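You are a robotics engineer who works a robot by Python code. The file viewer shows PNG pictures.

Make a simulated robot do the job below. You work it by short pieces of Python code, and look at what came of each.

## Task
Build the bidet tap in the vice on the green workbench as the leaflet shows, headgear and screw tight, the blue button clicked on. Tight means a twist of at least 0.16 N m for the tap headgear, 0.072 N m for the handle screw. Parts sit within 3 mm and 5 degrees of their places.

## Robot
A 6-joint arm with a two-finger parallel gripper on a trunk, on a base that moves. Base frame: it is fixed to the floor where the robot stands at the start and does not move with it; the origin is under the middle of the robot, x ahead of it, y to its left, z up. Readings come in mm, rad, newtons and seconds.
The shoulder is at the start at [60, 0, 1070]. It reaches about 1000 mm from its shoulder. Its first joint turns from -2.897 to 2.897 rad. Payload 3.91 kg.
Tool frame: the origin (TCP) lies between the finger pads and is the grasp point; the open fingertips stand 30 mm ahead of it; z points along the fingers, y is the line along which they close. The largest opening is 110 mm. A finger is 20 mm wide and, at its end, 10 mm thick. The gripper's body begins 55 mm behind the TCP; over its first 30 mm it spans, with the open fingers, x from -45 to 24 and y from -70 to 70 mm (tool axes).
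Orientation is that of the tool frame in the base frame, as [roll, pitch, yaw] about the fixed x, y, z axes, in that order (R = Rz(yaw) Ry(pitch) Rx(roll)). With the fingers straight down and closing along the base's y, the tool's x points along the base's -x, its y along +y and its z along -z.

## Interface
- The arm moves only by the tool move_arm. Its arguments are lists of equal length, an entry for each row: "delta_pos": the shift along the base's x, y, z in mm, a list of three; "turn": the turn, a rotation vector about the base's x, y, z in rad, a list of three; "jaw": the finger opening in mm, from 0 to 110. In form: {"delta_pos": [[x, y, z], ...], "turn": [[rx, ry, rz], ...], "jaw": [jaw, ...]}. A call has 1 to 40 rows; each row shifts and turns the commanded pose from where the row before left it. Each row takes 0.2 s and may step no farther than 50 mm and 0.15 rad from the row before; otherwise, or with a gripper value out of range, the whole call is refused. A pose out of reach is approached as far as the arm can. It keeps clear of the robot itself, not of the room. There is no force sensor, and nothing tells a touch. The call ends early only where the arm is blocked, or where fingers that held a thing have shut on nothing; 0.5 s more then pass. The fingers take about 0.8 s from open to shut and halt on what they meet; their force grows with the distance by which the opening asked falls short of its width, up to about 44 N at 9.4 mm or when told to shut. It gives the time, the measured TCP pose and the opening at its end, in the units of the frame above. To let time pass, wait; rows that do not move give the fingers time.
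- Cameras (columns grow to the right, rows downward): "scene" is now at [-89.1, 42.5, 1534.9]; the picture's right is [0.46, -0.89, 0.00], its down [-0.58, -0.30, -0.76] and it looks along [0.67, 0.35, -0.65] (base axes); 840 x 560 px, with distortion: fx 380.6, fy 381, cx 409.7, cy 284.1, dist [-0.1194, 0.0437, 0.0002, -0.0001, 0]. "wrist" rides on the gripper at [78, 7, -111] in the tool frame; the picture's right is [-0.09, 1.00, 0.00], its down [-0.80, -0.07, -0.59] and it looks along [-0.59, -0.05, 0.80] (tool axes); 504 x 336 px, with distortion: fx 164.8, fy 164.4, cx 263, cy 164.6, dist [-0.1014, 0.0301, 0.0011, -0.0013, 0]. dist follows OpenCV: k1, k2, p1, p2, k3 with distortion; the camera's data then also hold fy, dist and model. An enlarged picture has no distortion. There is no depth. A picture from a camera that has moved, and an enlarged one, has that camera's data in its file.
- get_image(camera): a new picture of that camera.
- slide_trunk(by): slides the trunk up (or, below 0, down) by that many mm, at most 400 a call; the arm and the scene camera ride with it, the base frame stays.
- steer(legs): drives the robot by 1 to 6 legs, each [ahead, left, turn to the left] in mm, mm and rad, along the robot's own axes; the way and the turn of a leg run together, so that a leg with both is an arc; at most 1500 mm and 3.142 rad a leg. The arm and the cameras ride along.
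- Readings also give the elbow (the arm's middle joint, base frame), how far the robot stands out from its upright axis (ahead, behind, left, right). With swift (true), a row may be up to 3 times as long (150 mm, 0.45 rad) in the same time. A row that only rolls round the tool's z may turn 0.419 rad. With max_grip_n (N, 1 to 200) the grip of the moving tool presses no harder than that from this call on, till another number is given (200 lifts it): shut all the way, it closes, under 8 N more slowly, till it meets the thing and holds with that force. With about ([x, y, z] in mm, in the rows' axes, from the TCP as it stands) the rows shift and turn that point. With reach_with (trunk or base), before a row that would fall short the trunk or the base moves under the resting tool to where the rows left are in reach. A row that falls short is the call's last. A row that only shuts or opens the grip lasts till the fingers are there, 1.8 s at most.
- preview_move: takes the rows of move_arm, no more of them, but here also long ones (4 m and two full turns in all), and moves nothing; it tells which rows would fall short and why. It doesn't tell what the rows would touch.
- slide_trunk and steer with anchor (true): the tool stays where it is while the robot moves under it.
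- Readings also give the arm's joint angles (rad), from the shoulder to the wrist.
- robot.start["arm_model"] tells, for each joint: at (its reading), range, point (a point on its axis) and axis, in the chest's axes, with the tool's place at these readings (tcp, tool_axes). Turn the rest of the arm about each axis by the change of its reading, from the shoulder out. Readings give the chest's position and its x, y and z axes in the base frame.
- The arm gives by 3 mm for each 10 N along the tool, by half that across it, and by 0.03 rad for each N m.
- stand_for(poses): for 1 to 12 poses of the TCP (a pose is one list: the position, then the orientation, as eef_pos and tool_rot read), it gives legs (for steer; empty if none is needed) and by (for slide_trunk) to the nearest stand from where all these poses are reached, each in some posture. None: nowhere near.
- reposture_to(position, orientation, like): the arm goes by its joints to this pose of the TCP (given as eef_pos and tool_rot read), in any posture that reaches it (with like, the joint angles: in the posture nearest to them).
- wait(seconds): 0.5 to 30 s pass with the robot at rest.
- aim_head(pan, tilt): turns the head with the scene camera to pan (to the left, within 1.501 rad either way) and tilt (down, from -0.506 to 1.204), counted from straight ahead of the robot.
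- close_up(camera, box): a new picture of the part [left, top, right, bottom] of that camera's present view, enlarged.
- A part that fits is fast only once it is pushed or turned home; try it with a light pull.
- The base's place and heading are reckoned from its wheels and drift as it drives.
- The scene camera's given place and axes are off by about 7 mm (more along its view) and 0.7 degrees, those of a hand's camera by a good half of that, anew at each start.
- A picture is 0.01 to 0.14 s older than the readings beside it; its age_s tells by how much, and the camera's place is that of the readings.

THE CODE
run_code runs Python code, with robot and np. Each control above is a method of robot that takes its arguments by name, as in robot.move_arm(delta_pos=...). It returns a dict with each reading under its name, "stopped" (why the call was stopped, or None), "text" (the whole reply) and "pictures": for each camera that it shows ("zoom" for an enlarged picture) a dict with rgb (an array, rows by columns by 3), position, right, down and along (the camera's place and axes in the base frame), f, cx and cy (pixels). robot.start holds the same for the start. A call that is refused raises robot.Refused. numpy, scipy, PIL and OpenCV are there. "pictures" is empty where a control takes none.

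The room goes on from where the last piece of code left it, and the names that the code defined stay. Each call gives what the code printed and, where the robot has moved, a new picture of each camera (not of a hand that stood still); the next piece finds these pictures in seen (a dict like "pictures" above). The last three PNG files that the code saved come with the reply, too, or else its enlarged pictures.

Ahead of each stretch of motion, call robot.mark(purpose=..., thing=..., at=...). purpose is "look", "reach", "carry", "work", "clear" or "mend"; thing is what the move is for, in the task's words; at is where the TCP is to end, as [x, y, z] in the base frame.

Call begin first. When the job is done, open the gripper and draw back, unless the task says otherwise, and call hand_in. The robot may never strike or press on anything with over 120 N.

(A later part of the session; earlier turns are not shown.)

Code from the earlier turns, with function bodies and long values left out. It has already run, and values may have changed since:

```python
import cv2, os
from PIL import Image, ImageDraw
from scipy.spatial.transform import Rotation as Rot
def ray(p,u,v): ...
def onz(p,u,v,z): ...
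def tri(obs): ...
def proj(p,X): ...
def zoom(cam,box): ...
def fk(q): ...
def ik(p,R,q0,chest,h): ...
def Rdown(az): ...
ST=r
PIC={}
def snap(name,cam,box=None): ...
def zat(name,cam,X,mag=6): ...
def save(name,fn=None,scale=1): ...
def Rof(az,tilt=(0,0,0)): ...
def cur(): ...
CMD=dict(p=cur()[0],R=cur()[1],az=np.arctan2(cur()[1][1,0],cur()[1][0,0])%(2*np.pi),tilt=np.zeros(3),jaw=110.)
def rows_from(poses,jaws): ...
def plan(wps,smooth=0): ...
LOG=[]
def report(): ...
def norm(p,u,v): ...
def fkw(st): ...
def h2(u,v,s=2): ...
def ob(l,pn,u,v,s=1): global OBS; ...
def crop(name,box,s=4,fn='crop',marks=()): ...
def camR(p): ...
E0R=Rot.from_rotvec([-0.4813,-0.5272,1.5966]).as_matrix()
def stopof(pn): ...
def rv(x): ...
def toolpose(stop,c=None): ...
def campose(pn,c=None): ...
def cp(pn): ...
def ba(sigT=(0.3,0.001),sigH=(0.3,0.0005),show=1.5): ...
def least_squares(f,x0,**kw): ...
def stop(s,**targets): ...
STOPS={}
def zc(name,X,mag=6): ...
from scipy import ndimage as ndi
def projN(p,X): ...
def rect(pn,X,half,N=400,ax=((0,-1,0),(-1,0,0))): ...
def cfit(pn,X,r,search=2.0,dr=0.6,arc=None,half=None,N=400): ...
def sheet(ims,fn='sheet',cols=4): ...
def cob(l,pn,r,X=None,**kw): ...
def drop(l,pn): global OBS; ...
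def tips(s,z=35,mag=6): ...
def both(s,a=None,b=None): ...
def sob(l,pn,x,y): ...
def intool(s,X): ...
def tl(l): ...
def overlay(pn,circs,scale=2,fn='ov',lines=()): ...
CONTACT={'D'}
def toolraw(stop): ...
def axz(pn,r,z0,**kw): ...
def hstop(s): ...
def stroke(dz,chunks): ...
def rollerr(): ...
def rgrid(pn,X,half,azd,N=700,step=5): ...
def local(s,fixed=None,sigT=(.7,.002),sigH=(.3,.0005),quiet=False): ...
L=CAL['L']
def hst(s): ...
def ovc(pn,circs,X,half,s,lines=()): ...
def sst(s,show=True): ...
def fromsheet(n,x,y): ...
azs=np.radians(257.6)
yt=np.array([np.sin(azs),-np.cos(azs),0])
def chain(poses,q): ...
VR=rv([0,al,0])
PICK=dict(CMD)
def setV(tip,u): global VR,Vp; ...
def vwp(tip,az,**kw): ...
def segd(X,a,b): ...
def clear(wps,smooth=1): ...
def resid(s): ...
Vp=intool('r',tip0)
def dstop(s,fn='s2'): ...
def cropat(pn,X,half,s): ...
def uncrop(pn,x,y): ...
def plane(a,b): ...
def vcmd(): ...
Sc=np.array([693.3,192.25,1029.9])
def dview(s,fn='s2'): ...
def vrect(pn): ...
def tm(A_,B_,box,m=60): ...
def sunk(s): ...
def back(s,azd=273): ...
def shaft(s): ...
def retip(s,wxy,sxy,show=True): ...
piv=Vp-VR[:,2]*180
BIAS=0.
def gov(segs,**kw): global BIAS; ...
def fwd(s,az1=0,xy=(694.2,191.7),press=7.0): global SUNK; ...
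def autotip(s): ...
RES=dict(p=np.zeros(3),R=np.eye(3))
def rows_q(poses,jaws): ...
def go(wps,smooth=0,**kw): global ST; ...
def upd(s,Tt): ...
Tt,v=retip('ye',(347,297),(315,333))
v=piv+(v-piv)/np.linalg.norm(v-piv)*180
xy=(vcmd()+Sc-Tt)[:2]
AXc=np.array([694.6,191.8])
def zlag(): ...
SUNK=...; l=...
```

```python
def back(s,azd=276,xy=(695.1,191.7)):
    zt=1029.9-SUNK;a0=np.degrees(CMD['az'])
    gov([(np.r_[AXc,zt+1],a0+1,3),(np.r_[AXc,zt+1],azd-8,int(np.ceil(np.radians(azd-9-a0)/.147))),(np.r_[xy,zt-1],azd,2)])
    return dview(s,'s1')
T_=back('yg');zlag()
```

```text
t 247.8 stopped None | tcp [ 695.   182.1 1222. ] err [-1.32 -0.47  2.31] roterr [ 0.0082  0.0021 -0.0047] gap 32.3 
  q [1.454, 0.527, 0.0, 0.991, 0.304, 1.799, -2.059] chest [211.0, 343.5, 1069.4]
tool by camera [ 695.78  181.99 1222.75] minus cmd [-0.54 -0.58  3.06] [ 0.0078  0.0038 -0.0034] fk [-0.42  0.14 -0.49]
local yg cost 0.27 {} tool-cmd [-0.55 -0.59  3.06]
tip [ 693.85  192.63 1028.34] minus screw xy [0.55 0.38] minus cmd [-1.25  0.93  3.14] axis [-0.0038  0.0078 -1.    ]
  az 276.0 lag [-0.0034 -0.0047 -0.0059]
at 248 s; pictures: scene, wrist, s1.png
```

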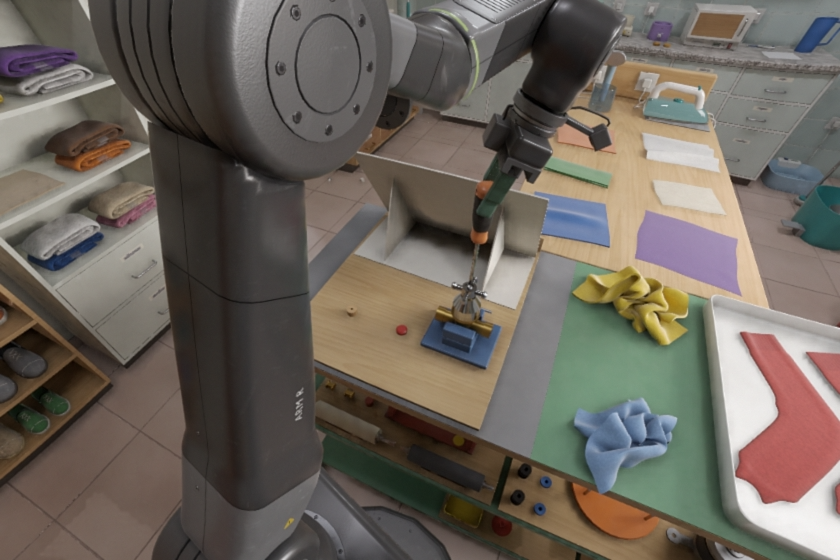

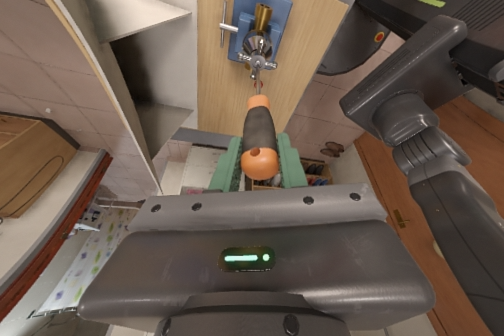

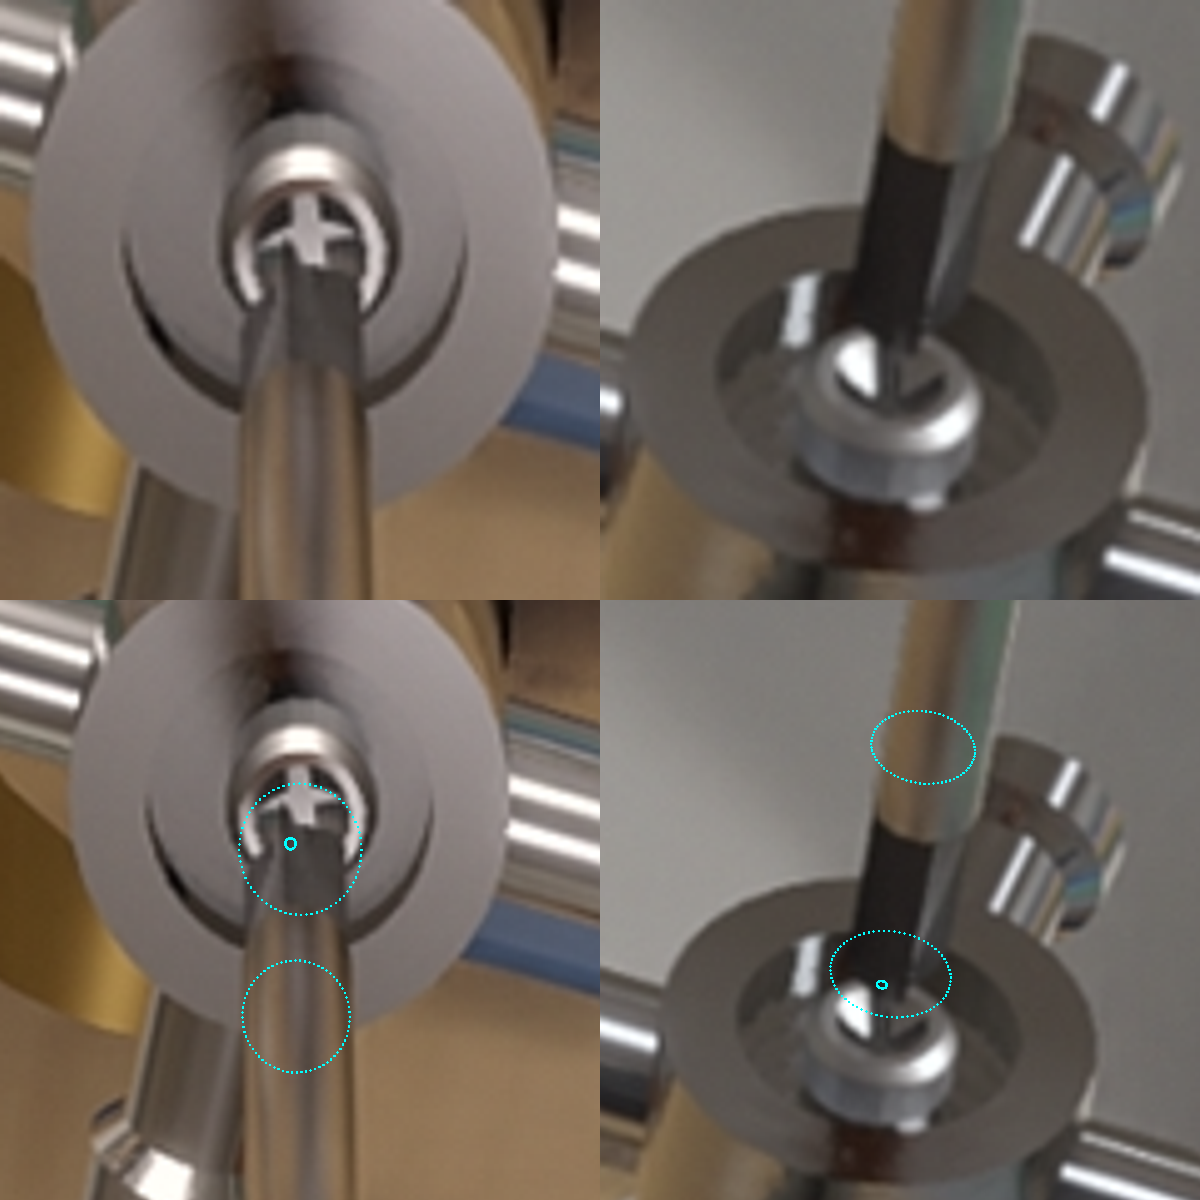

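```python
v=Vp+VR[:,0]*.45+[0,.2,0];setV(v,v-piv)
zt=1029.9-SUNK;xy=(695.0,191.7);ZP=zt-11.5
gov([(np.r_[xy,zt-4],276,1),(np.r_[xy,ZP],276,3,1.3)])
def watch(s):
    CONTACT.add(s);snap(s,'scene');snap(s+'w','wrist');STOPS[s]=(dict(CMD),None);zc(s+'_tip',np.r_[Sc[:2],1042]);snap(s+'w_butt','wrist',[218,128,302,184])
    return vrect(s+'_tip'),PIC[s+'w_butt']['rgb'].astype(np.float32),rect(s+'_tip',L['hub2']-[0,0,8.4],40,801).astype(np.float32)
REF=watch('za');zlag();NW=0
def check():
    global NW
    NW+=1;s='z%d'%NW;Wt=watch(s);l=zlag()
    head=tm(REF[0],Wt[0],(168,258,236,298),20);hole=tm(REF[1],Wt[1],(190,115,280,185),20);arm=tm(REF[2],Wt[2],(600,390,740,560),20)
    g=Wt[0][40:200,185:215].mean((1,2));bit=np.argmin(np.gradient(ndi.gaussian_filter1d(g,3)))/10
    print('  ',s,'head',head,'butt hole px/10',hole,'handle arm',arm,'bit edge',bit);return s,l,hole,arm,bit
s,l,hole,arm,bit0=check()
def step(deg):
    gov([(np.r_[AXc,ZP],np.degrees(CMD['az'])-deg,int(np.ceil(deg/8.3)),1.3)]);return check()
for i in range(8):
    s,l,hole,arm,bit=step(12)
    if l>.005 or abs(hole[0])>.25 or abs(arm[1])>.5 or bit<bit0-.6: print('resistance');break
def wshow(s): sheet([Image.fromarray(vrect(x+'_tip').astype(np.uint8)).resize((504,504)) for x in ('za',s)]+[Image.fromarray(PIC[x+'w_butt']['rgb']) for x in ('za',s)],fn='s1',cols=2)
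wshow(s)
```

```text
t 248.8 stopped None | tcp [ 694.3  182.3 1218.4] err [-2.05  1.06  9.23] roterr [ 0.0124  0.0046 -0.0053] gap 32.3 
  q [1.459, 0.534, 0.0, 0.998, 0.311, 1.792, -2.066] chest [210.2, 343.9, 1069.6]
  az 276.0 lag [-0.0053 -0.0053 -0.0061]
  az 276.0 lag [-0.0053 -0.0053 -0.0061]
   z1 head (0.0, 0.0, 1.0) butt hole px/10 (0.0, 0.0, 1.0) handle arm (0.0, 0.0, 1.0) bit edge 9.9
t 249.6 stopped None | tcp [ 690.8  180.4 1217.8] err [-2.94 -0.89  8.63] roterr [ 0.0162 -0.007   0.0009] gap 32.3 
  q [1.478, 0.499, 0.0, 1.045, 0.342, 1.719, -1.894] chest [210.3, 343.3, 1070.0]
  az 264.0 lag [0.0026 0.0009 0.0009]
   z2 head (0.1, 0.0, 1.0) butt hole px/10 (0.0, 0.0, 0.98) handle arm (0.0, 0.0, 0.99) bit edge 10.0
t 250.3 stopped None | tcp [ 689.7  182.2 1216.7] err [-1.88  0.5   7.53] roterr [ 0.0124 -0.0065  0.0015] gap 32.3 
  q [1.485, 0.461, 0.0, 1.096, 0.354, 1.637, -1.707] chest [210.6, 343.3, 1069.9]
  az 252.0 lag [0.0004 0.0015 0.0005]
   z3 head (0.1, 0.0, 0.99) butt hole px/10 (0.0, 0.0, 0.91) handle arm (0.1, 0.0, 1.0) bit edge 10.1
t 251.0 stopped None | tcp [ 686.8  182.3 1217.7] err [-2.74 -0.25  8.53] roterr [ 0.0098 -0.0107  0.0002] gap 32.3 
  q [1.487, 0.421, 0.0, 1.154, 0.358, 1.548, -1.518] chest [210.2, 343.4, 1070.0]
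  az 240.0 lag [-0.0009  0.0002 -0.0001]
   z4 head (0.1, 0.1, 0.98) butt hole px/10 (0.0, 0.0, 0.86) handle arm (0.0, 0.1, 1.0) bit edge 10.3
t 251.7 stopped None | tcp [ 686.5  183.3 1217.4] err [-1.23 -0.5   8.23] roterr [ 0.0086 -0.0096 -0.0023] gap 32.3 
  q [1.48, 0.382, 0.0, 1.204, 0.346, 1.461, -1.316] chest [210.4, 343.5, 1070.0]
  az 228.0 lag [-0.0017 -0.0023 -0.0028]
   z5 head (0.2, 0.0, 0.99) butt hole px/10 (0.0, 0.0, 0.83) handle arm (0.1, 0.0, 0.99) bit edge 10.3
t 252.6 stopped None | tcp [ 685.4  186.3 1216.8] err [-0.82  0.89  7.63] roterr [ 0.0033 -0.0085  0.0028] gap 32.3 
  q [1.463, 0.347, 0.0, 1.255, 0.316, 1.377, -1.11] chest [210.4, 343.4, 1070.0]
  az 216.0 lag [0.0051 0.0028 0.0038]
   z6 head (0.2, -0.1, 0.99) butt hole px/10 (0.0, 0.0, 0.8) handle arm (0.1, -0.1, 0.99) bit edge 10.3
t 253.3 stopped None | tcp [ 682.4  186.  1217.7] err [-2.67 -1.29  8.53] roterr [ 0.0022 -0.013  -0.0031] gap 32.3 
  q [1.442, 0.311, 0.0, 1.309, 0.278, 1.29, -0.887] chest [210.4, 343.4, 1070.0]
  az 204.0 lag [-0.0006 -0.0031  0.0011]
   z7 head (0.1, 0.2, 0.99) butt hole px/10 (-0.1, 0.0, 0.71) handle arm (0.1, 0.0, 0.98) bit edge 10.6
t 254.1 stopped None | tcp [ 682.7  189.2 1216.3] err [-1.64 -0.17  7.13] roterr [ 0.001  -0.0068 -0.0006] gap 32.3 
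  q [1.408, 0.286, 0.0, 1.349, 0.211, 1.22, -0.639] chest [210.4, 343.5, 1070.0]
  az 192.0 lag [-0.0012 -0.0006 -0.0012]
   z8 head (0.1, 0.2, 0.99) butt hole px/10 (-0.1, 0.0, 0.69) handle arm (0.1, 0.0, 0.97) bit edge 10.5
t 254.8 stopped None | tcp [ 682.3  191.1 1217. ] err [-1.76 -0.45  7.83] roterr [-0.0014 -0.0108 -0.0017] gap 32.3 
  q [1.37, 0.262, 0.0, 1.393, 0.131, 1.155, -0.379] chest [210.4, 343.5, 1070.0]
  az 180.0 lag [-0.0019 -0.0017 -0.0029]
   z9 head (0.0, 0.2, 0.99) butt hole px/10 (0.0, -0.1, 0.81) handle arm (0.0, -0.1, 0.94) bit edge 10.5
at 255 s; pictures: scene, wrist, s1.png
```

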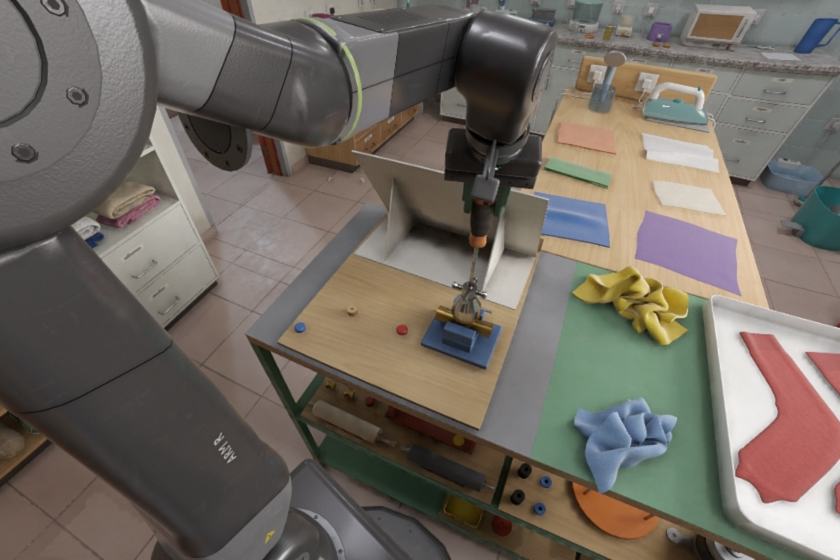

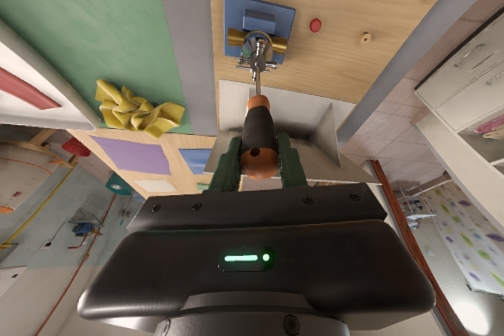

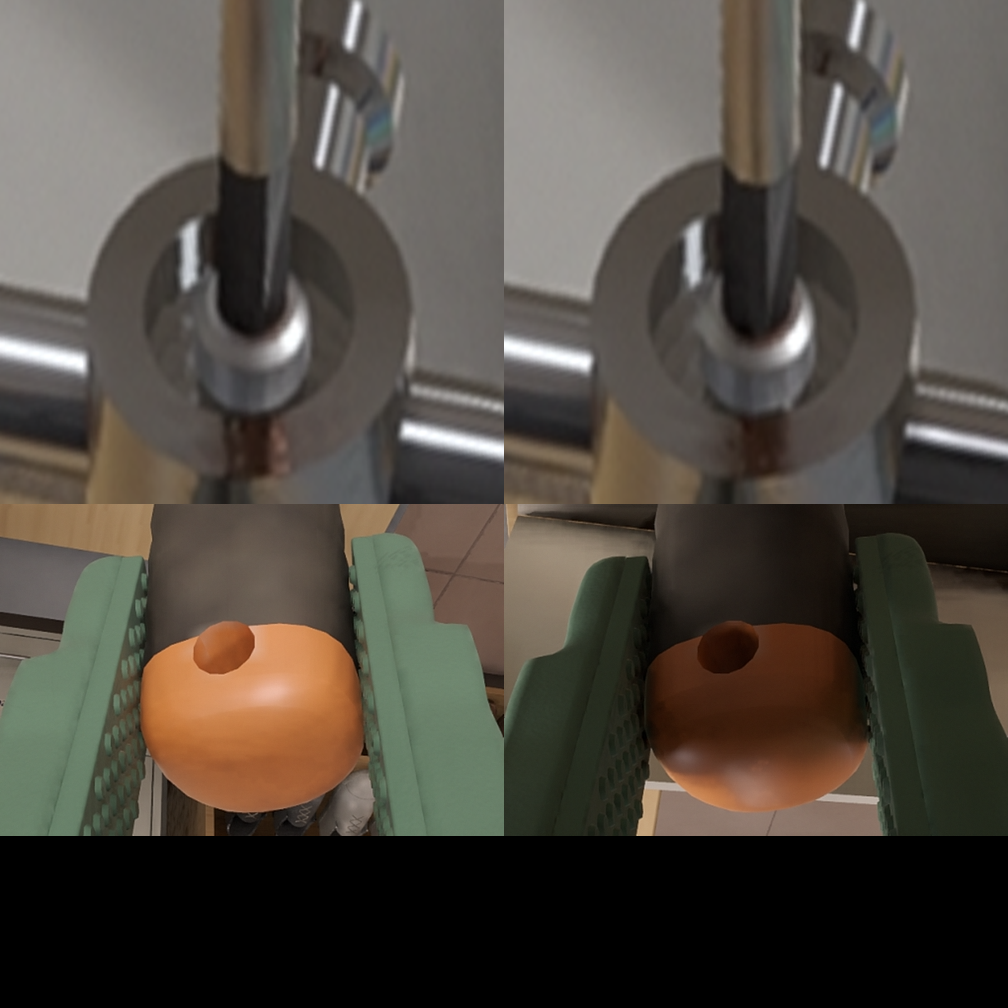

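```python
for i in range(12):
    s,l,hole,arm,bit=step(12)
    if l>.005 or abs(hole[0])>.25 or abs(arm[1])>.5 or bit<bit0-.4: print('resistance');break
wshow(s)
```

```text
t 255.6 stopped None | tcp [ 683.1  193.6 1215.5] err [-1.14 -0.15  6.33] roterr [-0.0043 -0.0091 -0.0016] gap 32.3 
  q [1.328, 0.25, 0.0, 1.424, 0.038, 1.115, -0.106] chest [210.4, 343.6, 1070.0]
  az 168.0 lag [-0.0029 -0.0016 -0.0022]
   z10 head (0.1, 0.3, 0.98) butt hole px/10 (0.0, -0.1, 0.89) handle arm (0.0, 0.1, 0.91) bit edge 10.7
t 256.3 stopped None | tcp [ 683.3  195.9 1217.8] err [-1.57  0.04  8.63] roterr [-0.0071 -0.0076 -0.0016] gap 32.3 
  q [1.285, 0.246, 0.0, 1.445, -0.061, 1.1, 0.173] chest [210.5, 343.6, 1070.0]
  az 156.0 lag [-0.0019 -0.0016 -0.0004]
   z11 head (0.0, 0.3, 0.98) butt hole px/10 (0.0, -0.1, 0.88) handle arm (0.0, 0.1, 0.91) bit edge 10.6
t 257.2 stopped None | tcp [ 682.8  198.  1216.9] err [-3.13  0.2   7.73] roterr [-0.0027 -0.0077  0.003 ] gap 32.3 
  q [1.25, 0.251, 0.0, 1.456, -0.147, 1.107, 0.443] chest [210.3, 343.4, 1070.0]
  az 144.0 lag [0.0019 0.003  0.001 ]
   z12 head (0.1, 0.3, 0.98) butt hole px/10 (0.0, 0.0, 0.89) handle arm (-0.1, 0.2, 0.9) bit edge 10.6
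t 258.3 stopped None | tcp [ 684.8  199.1 1216.2] err [-2.56 -0.37  7.03] roterr [-0.0052 -0.0029  0.004 ] gap 32.3 
  q [1.216, 0.269, 0.0, 1.45, -0.227, 1.143, 0.705] chest [210.4, 343.6, 1070.0]
  az 132.0 lag [0.0019 0.004  0.0034]
   z13 head (0.1, 0.2, 0.98) butt hole px/10 (0.0, -0.1, 0.88) handle arm (-0.2, 0.2, 0.9) bit edge 10.5
t 259.3 stopped None | tcp [ 687.4  200.8 1218.1] err [-1.72 -0.01  8.93] roterr [-0.0088 -0.0024  0.0031] gap 32.3 
  q [1.187, 0.29, 0.0, 1.436, -0.291, 1.196, 0.955] chest [210.5, 343.4, 1070.0]
  az 120.0 lag [0.0056 0.0031 0.0034]
   z14 head (0.2, 0.1, 0.99) butt hole px/10 (0.0, -0.1, 0.87) handle arm (-0.1, 0.2, 0.9) bit edge 10.4
t 260.0 stopped None | tcp [ 688.5  202.7 1216.9] err [-2.61  0.95  7.73] roterr [-0.0101 -0.0008  0.0056] gap 32.3 
  q [1.168, 0.319, 0.0, 1.407, -0.332, 1.265, 1.182] chest [210.6, 343.5, 1070.0]
  az 108.0 lag [0.005  0.0056 0.0044]
   z15 head (-0.1, 0.2, 0.99) butt hole px/10 (-0.1, 0.0, 0.86) handle arm (-0.3, 0.3, 0.91) bit edge 10.4
t 260.8 stopped None | tcp [ 692.7  202.4 1216.9] err [-0.55  0.14  7.73] roterr [-0.0094  0.0043  0.0129] gap 32.3 
  q [1.155, 0.356, 0.0, 1.363, -0.353, 1.346, 1.388] chest [210.8, 343.4, 1070.0]
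  az 96.0 lag [0.0109 0.0129 0.01  ]
   z16 head (0.1, 0.3, 0.99) butt hole px/10 (-1.5, 0.0, 0.37) handle arm (-0.2, 0.4, 0.93) bit edge 10.3
resistance
at 261 s; pictures: scene, wrist, s1.png
```

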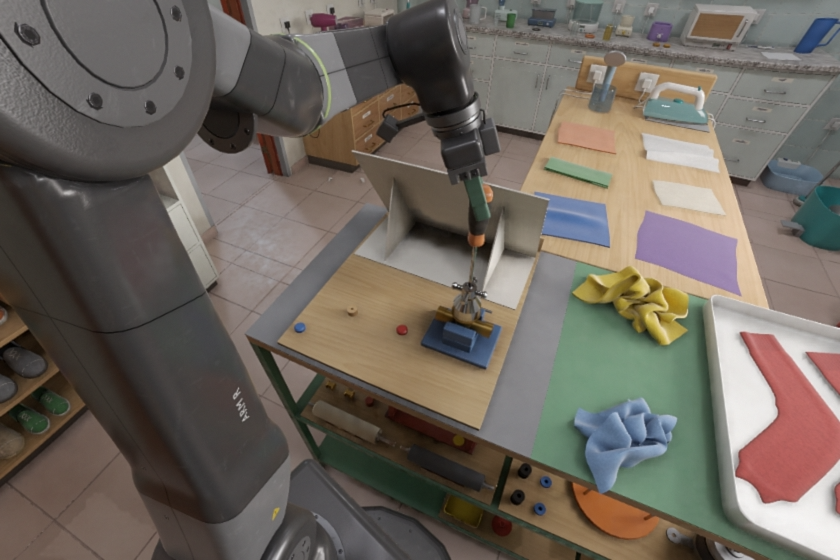

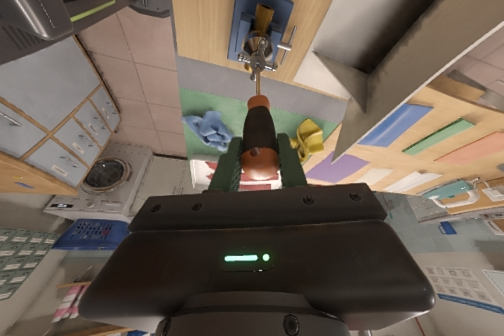

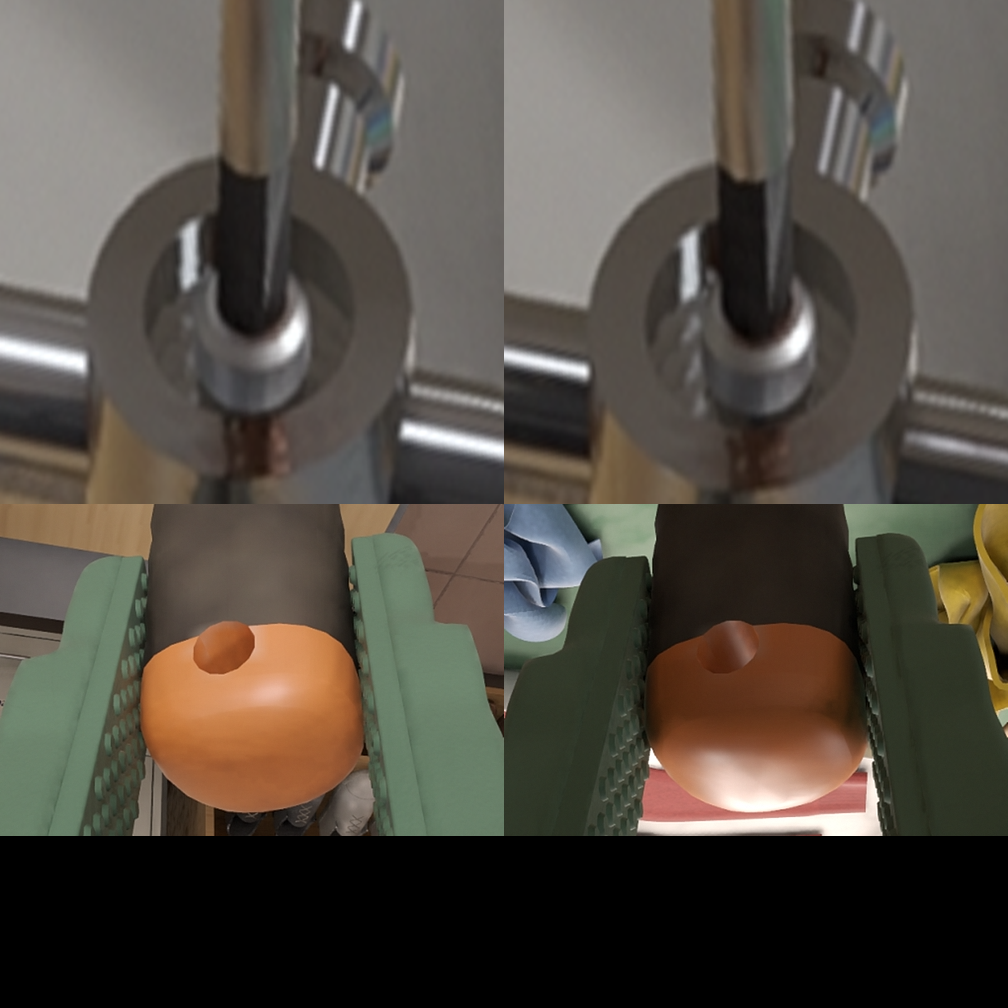

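```python
dview('zb','s1')
gov([(np.r_[AXc,ZP],99,1,1.3)]);zlag()
dview('zc','s2');sunk('zc')
```

```text
tool by camera [ 691.2   202.12 1217.62] minus cmd [-2.05 -0.13  8.44] [-0.0097  0.0044  0.0109] fk [ 1.85 -0.35  0.03]
local zb cost 3.73 {} tool-cmd [-0.69  0.32  8.26]
tip [ 693.5   191.69 1023.05] minus screw xy [ 0.2  -0.56] minus cmd [-0.97 -1.41  8.35] axis [-0.002  -0.0089 -1.    ]
t 261.5 stopped None | tcp [ 691.9  202.8 1217.2] err [-0.81  0.63  8.03] roterr [-0.0111  0.0006 -0.0003] gap 32.3 
  q [1.155, 0.346, 0.0, 1.377, -0.353, 1.325, 1.351] chest [210.7, 343.5, 1070.0]
  az 99.0 lag [ 0.0009 -0.0003 -0.0006]
tool by camera [ 690.05  203.45 1217.01] minus cmd [-2.66  1.28  7.84] [-0.0112 -0.      0.0009] fk [ 1.93 -1.14  0.52]
local zc cost 3.39 {} tool-cmd [-1.34  0.91  8.06]
tip [ 693.52  191.68 1022.88] minus screw xy [ 0.22 -0.57] minus cmd [-0.88 -1.4   8.18] axis [ 0.0023 -0.0119 -0.9999]
zc head (0.0, 3.7, 0.98) hub (-0.2, 0.2, 0.93) sunk 3.5
at 261 s; pictures: scene, wrist, s1.png, s2.png
```

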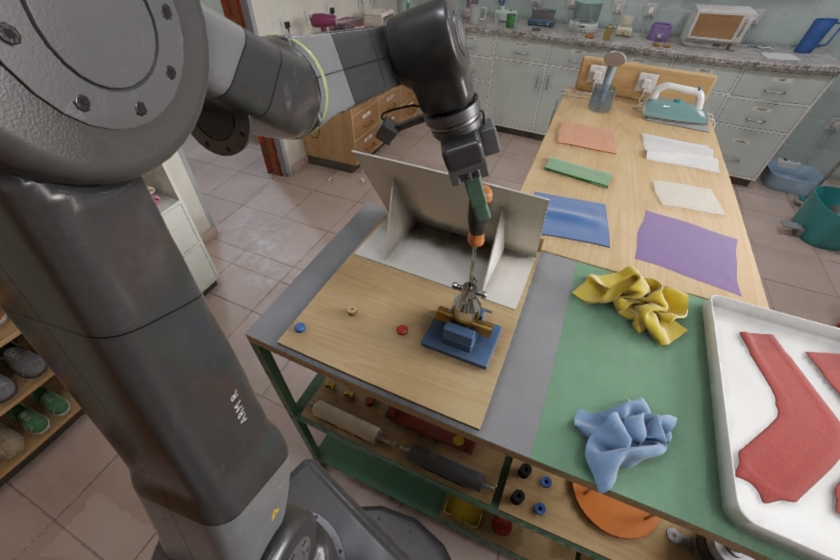

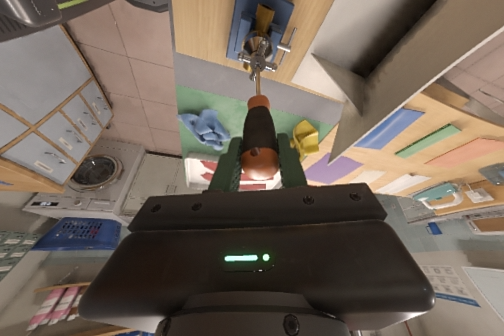

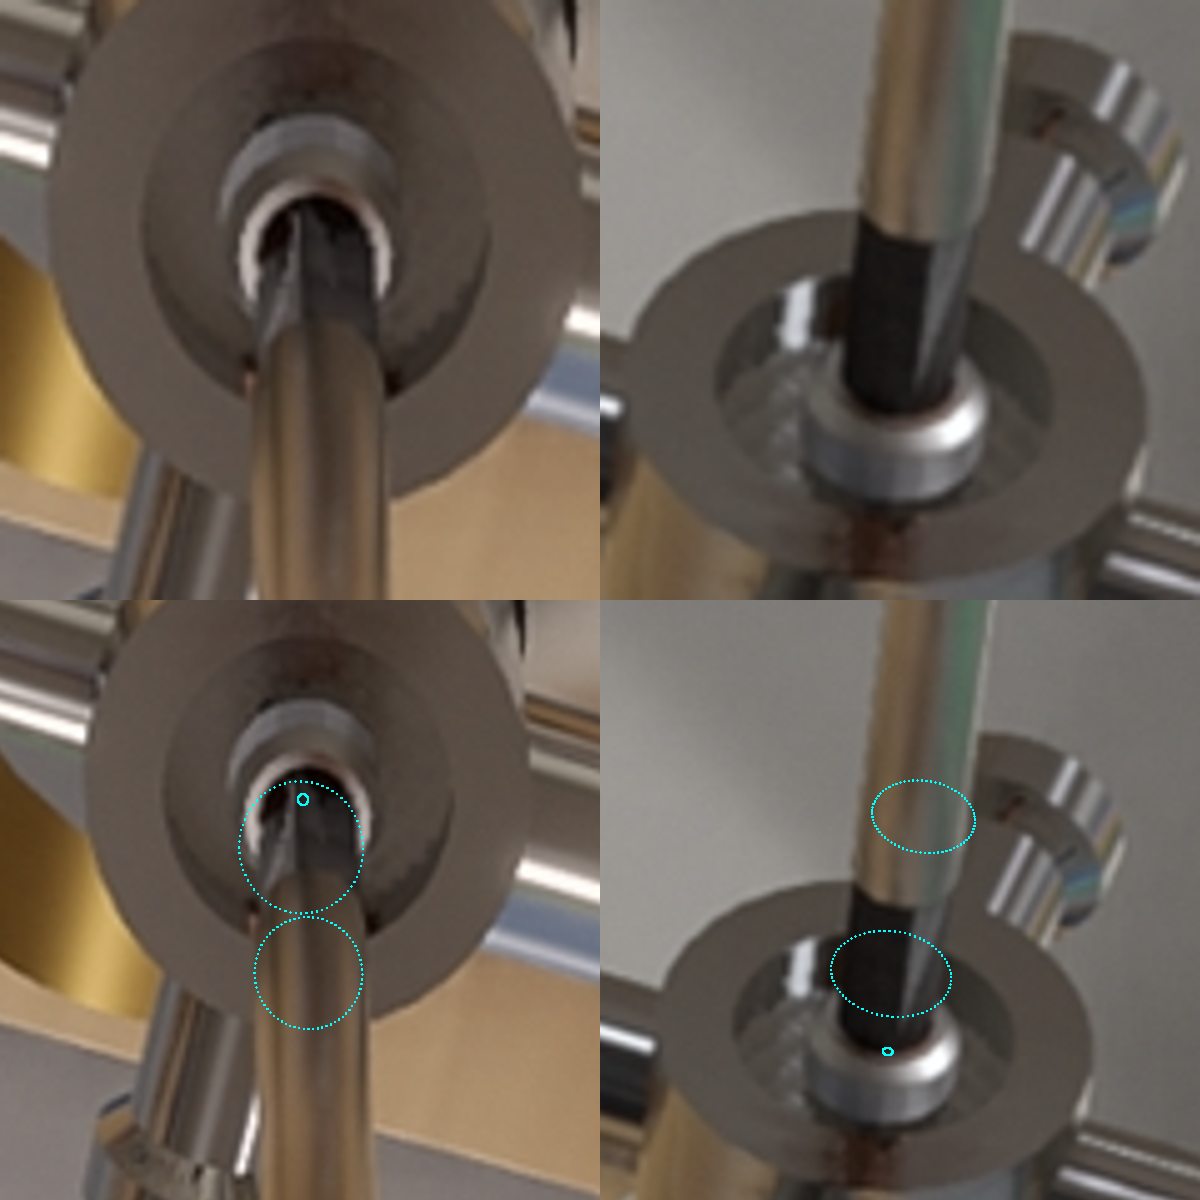

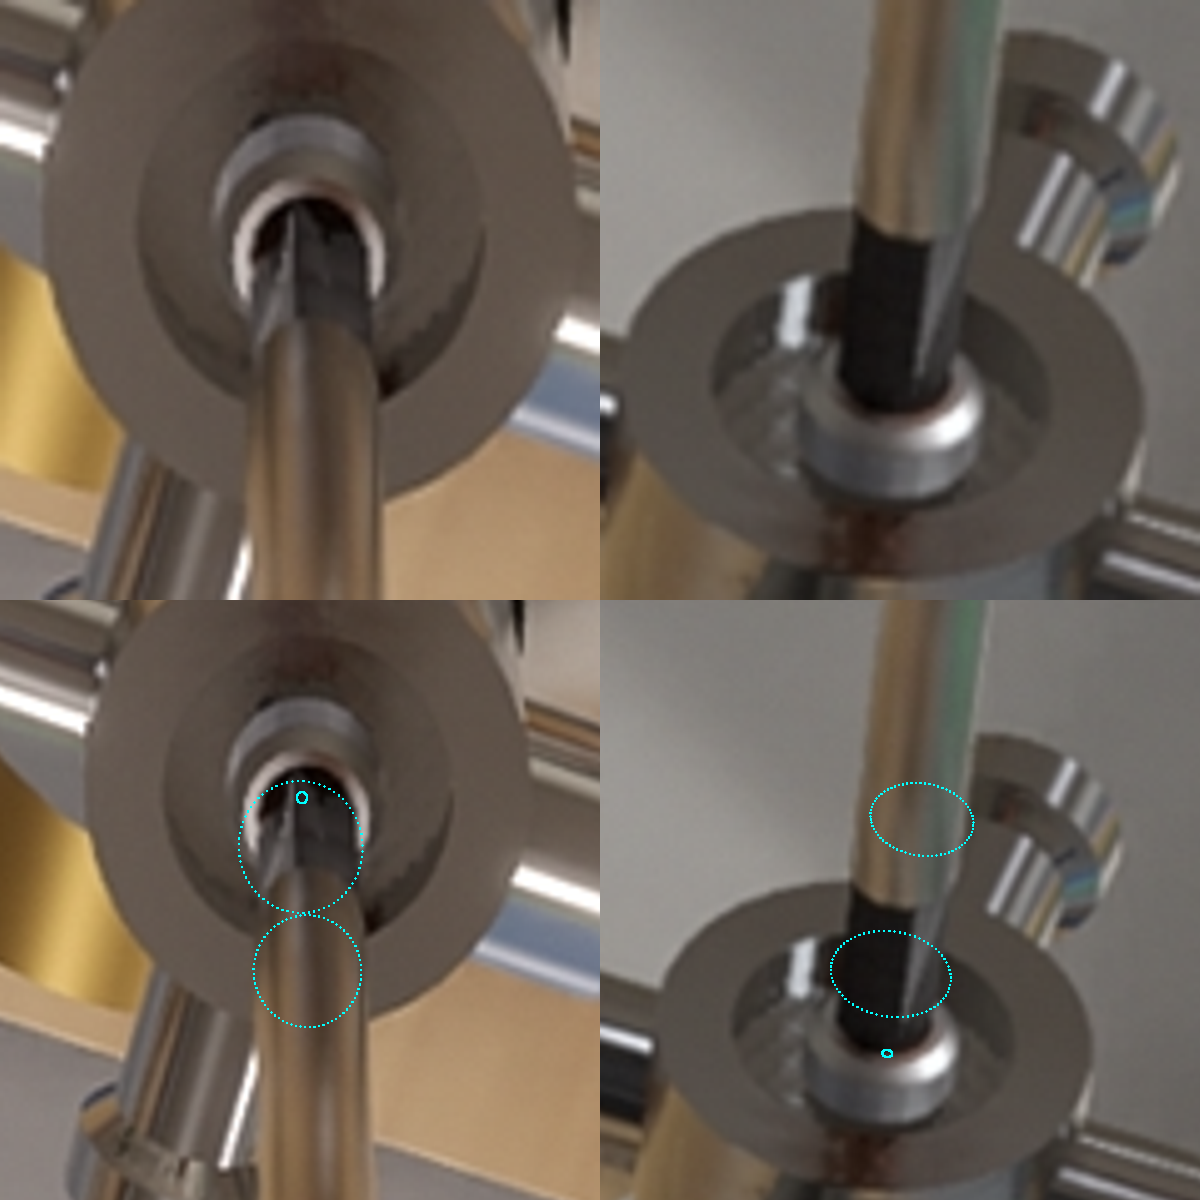

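```python
for a in (95,93.5,91.5,89,86):
    gov([(np.r_[AXc,ZP],a,1,1.3)]);s,l,hole,arm,bit=check()
    if l>.0145 or bit<9.7 or abs(arm[1])>1.2: print('resistance');break
dview('zd','s2');wshow(s)
```

```text
t 262.0 stopped None | tcp [ 692.1  202.  1218. ] err [-1.34 -0.28  8.83] roterr [-0.0102  0.0034  0.0107] gap 32.3 
  q [1.154, 0.358, 0.0, 1.363, -0.356, 1.351, 1.408] chest [210.7, 343.5, 1070.0]
  az 95.0 lag [0.0093 0.0107 0.0084]
   z17 head (0.0, 0.2, 0.99) butt hole px/10 (-1.5, 0.0, 0.33) handle arm (-0.3, 0.4, 0.92) bit edge 10.3
t 262.5 stopped None | tcp [ 692.2  201.9 1218. ] err [-1.51 -0.41  8.83] roterr [-0.011   0.0025  0.0153] gap 32.3 
  q [1.152, 0.361, 0.0, 1.358, -0.356, 1.36, 1.429] chest [210.8, 343.4, 1070.0]
  az 93.5 lag [0.0121 0.0153 0.0138]
   z18 head (-0.1, 0.3, 0.99) butt hole px/10 (-1.5, 0.0, 0.31) handle arm (-0.3, 0.5, 0.92) bit edge 10.3
t 262.9 stopped None | tcp [ 692.6  201.8 1218. ] err [-1.48 -0.53  8.83] roterr [-0.0099  0.0029  0.0152] gap 32.3 
  q [1.152, 0.367, 0.0, 1.349, -0.358, 1.374, 1.459] chest [210.8, 343.5, 1070.0]
  az 91.5 lag [0.0172 0.0152 0.016 ]
   z19 head (0.0, 0.3, 0.99) butt hole px/10 (-1.5, 0.0, 0.27) handle arm (-0.3, 0.5, 0.92) bit edge 10.3
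resistance
tool by camera [ 692.33  203.32 1217.41] minus cmd [-1.74  0.99  8.23] [-0.0093  0.0024  0.0172] fk [ 0.94 -1.3   0.49]
local zd cost 3.37 {} tool-cmd [-0.92  0.68  8.36]
tip [ 693.63  191.86 1023.17] minus screw xy [ 0.33 -0.39] minus cmd [-0.94 -1.24  8.47] axis [-0.0009 -0.0099 -1.    ]
at 263 s; pictures: scene, wrist, s2.png, s1.png
```

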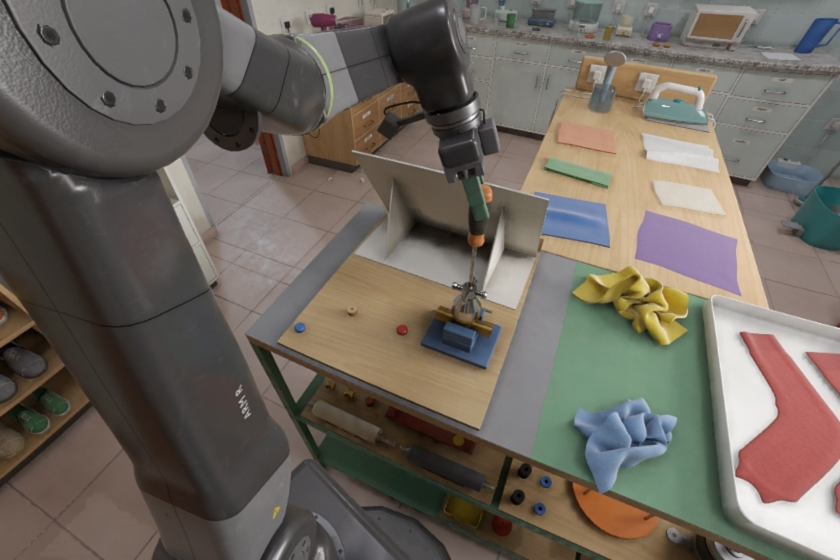

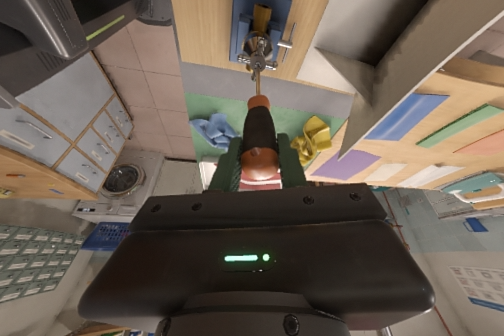

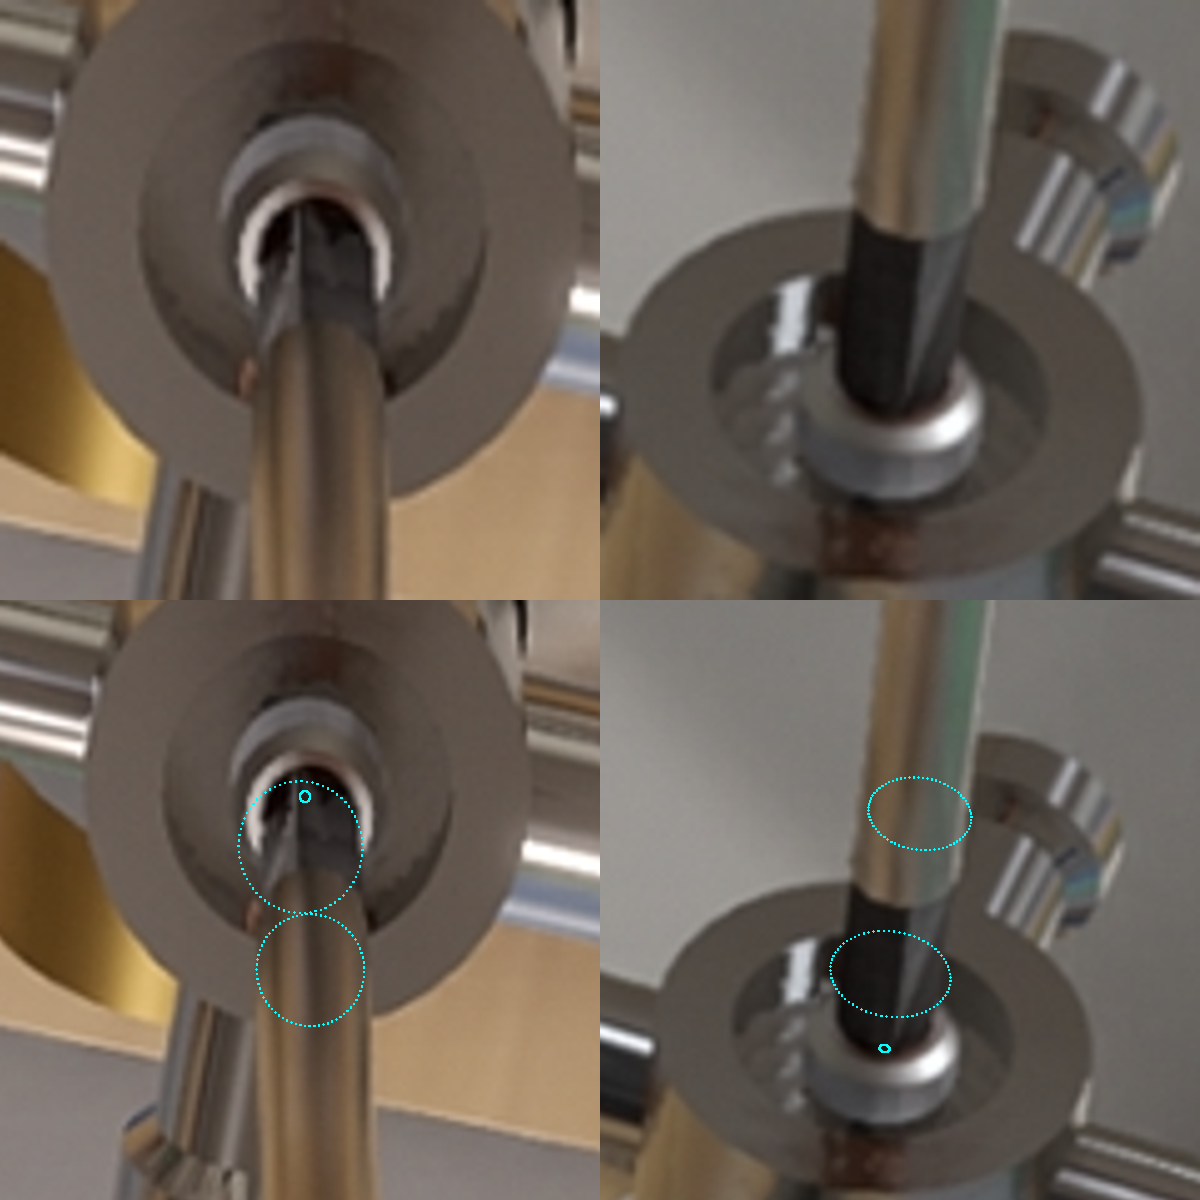

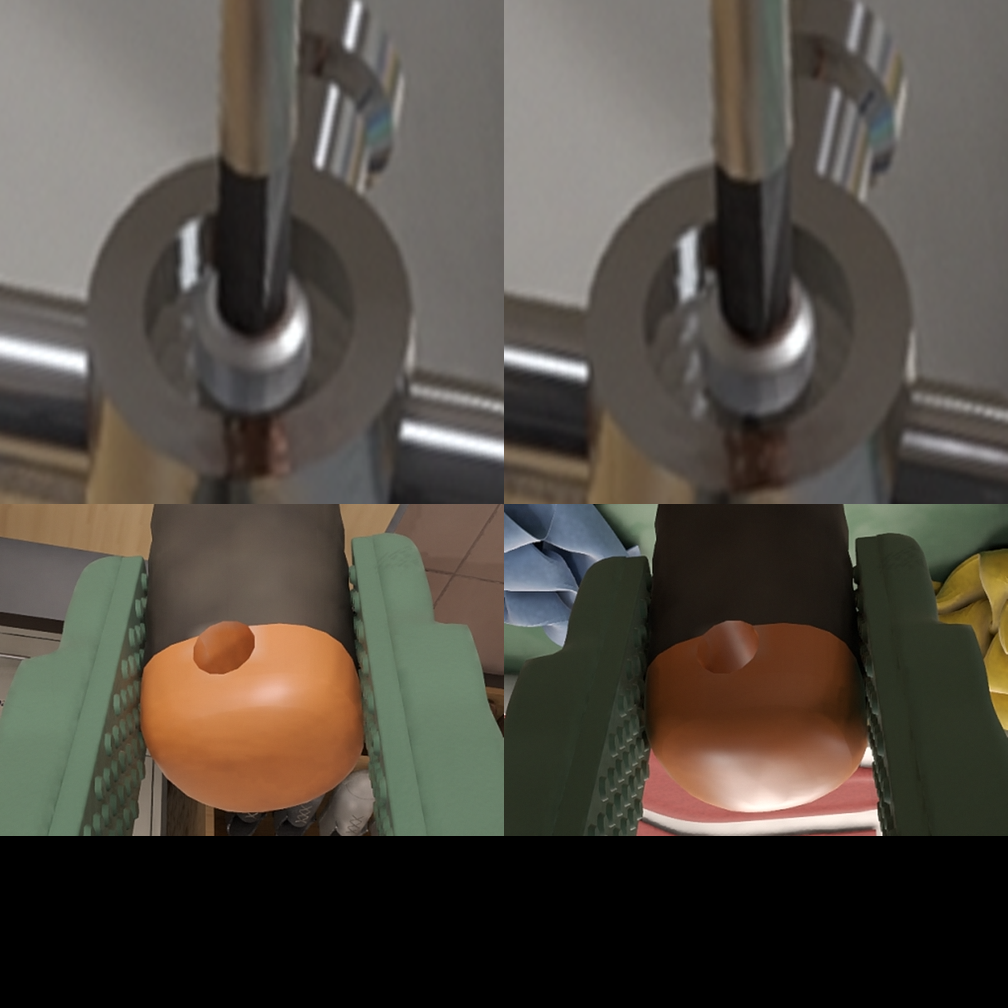

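```python
robot.mark(purpose="carry",thing="screwdriver",at=PICK['p'].tolist())
gov([(np.r_[AXc,ZP+3],93.5,1,.6),(np.r_[AXc,ZP+10],93.5,2),(np.r_[AXc,1052],100,2)])
t,R,ims=dstop('ze');zc('zew_hub',L['hub2'],6);zc('ze_hub',L['hub2']-[0,0,20])
sheet([rgrid('zew_hub',L['hub2']-[0,0,8.4],40,-15),Image.fromarray(PIC['ze_hub']['rgb']).crop((280,140,560,420)).resize((700,700),Image.BICUBIC)],fn='s1')
eP=np.radians(22.6);tiltQ=(np.pi/2-eP)*yt;Rq=Rof(azs,tiltQ);Pq=PICK['p']+PICK['R'][:,2]*22-Rq[:,2]*22+[.5,0,-2.5]
wps=[vwp([715,265,1056],np.radians(190)),dict(p=Pq+[-30,-8,125],az=np.radians(254),tilt=tiltQ*.8),dict(p=Pq+[0,0,40],az=azs,tilt=tiltQ,v=34),dict(p=Pq+[0,0,12],v=14)];clear(wps)
```

```text
t 264.8 stopped None | tcp [ 692.   200.2 1248.3] err [-0.75 -0.66  1.83] roterr [-0.0035  0.0038 -0.0055] gap 32.3 
  q [1.162, 0.332, 0.0, 1.299, -0.337, 1.408, 1.3] chest [210.9, 343.5, 1070.3]
tool by camera [ 691.51  202.13 1249.77] minus cmd [-1.25  1.27  3.3 ] [-0.0041  0.0037 -0.0061] fk [ 0.36 -1.59  0.17]
local ze cost 2.63 {} tool-cmd [-0.69  0.94  3.45]
34 max step 30.164364553043228 0.11336412576250839
[ 693.  200. 1052.] tap 24 stand 169 [ 1.17  0.33  0.    1.3  -0.3   1.39  1.18] 0.0
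[ 692.  208. 1052.] tap 28 stand 171 [ 1.17  0.32  0.    1.3  -0.27  1.38  1.06] 0.0
[ 691.  215. 1053.] tap 33 stand 173 [ 1.17  0.31  0.    1.3  -0.24  1.37  0.94] 0.0
[ 690.  222. 1053.] tap 38 stand 174 [ 1.17  0.31  0.    1.3  -0.2   1.36  0.82] 0.0
[ 690.  228. 1053.] tap 43 stand 175 [ 1.18  0.3   0.    1.3  -0.17  1.35  0.7 ] 0.0
[ 690.  233. 1054.] tap 48 stand 176 [ 1.18  0.29  0.    1.3  -0.14  1.34  0.58] 0.0
[ 691.  238. 1054.] tap 52 stand 177 [ 1.18  0.29  0.    1.3  -0.11  1.33  0.46] 0.0
[ 692.  242. 1054.] tap 56 stand 177 [ 1.19  0.28  0.    1.3  -0.07  1.32  0.34] 0.0
[ 694.  247. 1055.] tap 60 stand 177 [ 1.19  0.27  0.    1.3  -0.04  1.31  0.22] 0.0
[ 697.  251. 1055.] tap 64 stand 176 [ 1.2   0.27  0.    1.31 -0.01  1.3   0.1 ] 0.0
[ 700.  254. 1055.] tap 67 stand 176 [ 1.2   0.26  0.    1.31  0.03  1.29 -0.02] 0.0
[ 705.  258. 1055.] tap 71 stand 174 [ 1.2   0.26  0.    1.31  0.06  1.28 -0.14] 0.0
[ 709.  261. 1056.] tap 76 stand 173 [ 1.21  0.25  0.    1.31  0.1   1.27 -0.27] 0.0
[ 713.  263. 1052.] tap 77 stand 171 [ 1.2   0.25  0.    1.33  0.1   1.25 -0.36] 0.0
[ 715.  262. 1041.] tap 74 stand 169 [ 1.15  0.26  0.    1.35  0.04  1.23 -0.38] 0.0
[ 714.  259. 1027.] tap 70 stand 168 [ 1.08  0.28  0.    1.38 -0.05  1.21 -0.37] 0.0
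[ 715.  256. 1015.] tap 67 stand 168 [ 1.02  0.31  0.    1.41 -0.14  1.2  -0.36] 0.0
[ 715.  254. 1005.] tap 65 stand 169 [ 0.96  0.35  0.    1.42 -0.22  1.2  -0.35] 0.0
[716. 252. 996.] tap 64 stand 171 [ 0.91  0.39  0.    1.43 -0.3   1.2  -0.34] 0.0
[717. 251. 988.] tap 64 stand 170 [ 0.86  0.43  0.    1.44 -0.37  1.22 -0.34] 0.0
[719. 251. 981.] tap 64 stand 156 [ 0.81  0.48  0.    1.44 -0.43  1.25 -0.35] 0.0
[721. 252. 975.] tap 66 stand 143 [ 0.77  0.54  0.    1.43 -0.48  1.28 -0.36] 0.0
[723. 253. 971.] tap 69 stand 130 [ 0.73  0.59  0.    1.41 -0.52  1.32 -0.38] 0.0
[727. 256. 967.] tap 72 stand 117 [ 0.7   0.66  0.    1.38 -0.56  1.37 -0.41] 0.0
[731. 260. 963.] tap 78 stand 103 [ 0.67  0.72  0.    1.35 -0.59  1.42 -0.44] 0.0
[735. 265. 961.] tap 84 stand 93 [ 0.64  0.79  0.    1.31 -0.62  1.48 -0.48] 0.0
[740. 271. 958.] tap 92 stand 90 [ 0.61  0.86  0.    1.27 -0.65  1.54 -0.53] 0.0
[745. 278. 956.] tap 100 stand 91 [ 0.59  0.93  0.    1.22 -0.67  1.6  -0.59] 0.0
[752. 283. 951.] tap 109 stand 92 [ 0.57  1.    0.    1.16 -0.69  1.65 -0.63] 0.0
[761. 284. 940.] tap 115 stand 106 [ 0.56  1.09  0.    1.11 -0.73  1.7  -0.65] 0.0
[772. 283. 927.] tap 120 stand 130 [ 0.56  1.18  0.    1.05 -0.78  1.73 -0.65] 0.0
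[780. 283. 913.] tap 126 stand 151 [ 0.55  1.26  0.    1.   -0.81  1.76 -0.65] 0.0
[783. 283. 899.] tap 128 stand 158 [ 0.55  1.3   0.    0.97 -0.82  1.77 -0.65] 0.0
[783. 283. 885.] tap 128 stand 165 [ 0.55  1.33  0.    0.96 -0.82  1.76 -0.64] 0.0
at 265 s; pictures: scene, wrist, s1.png
```

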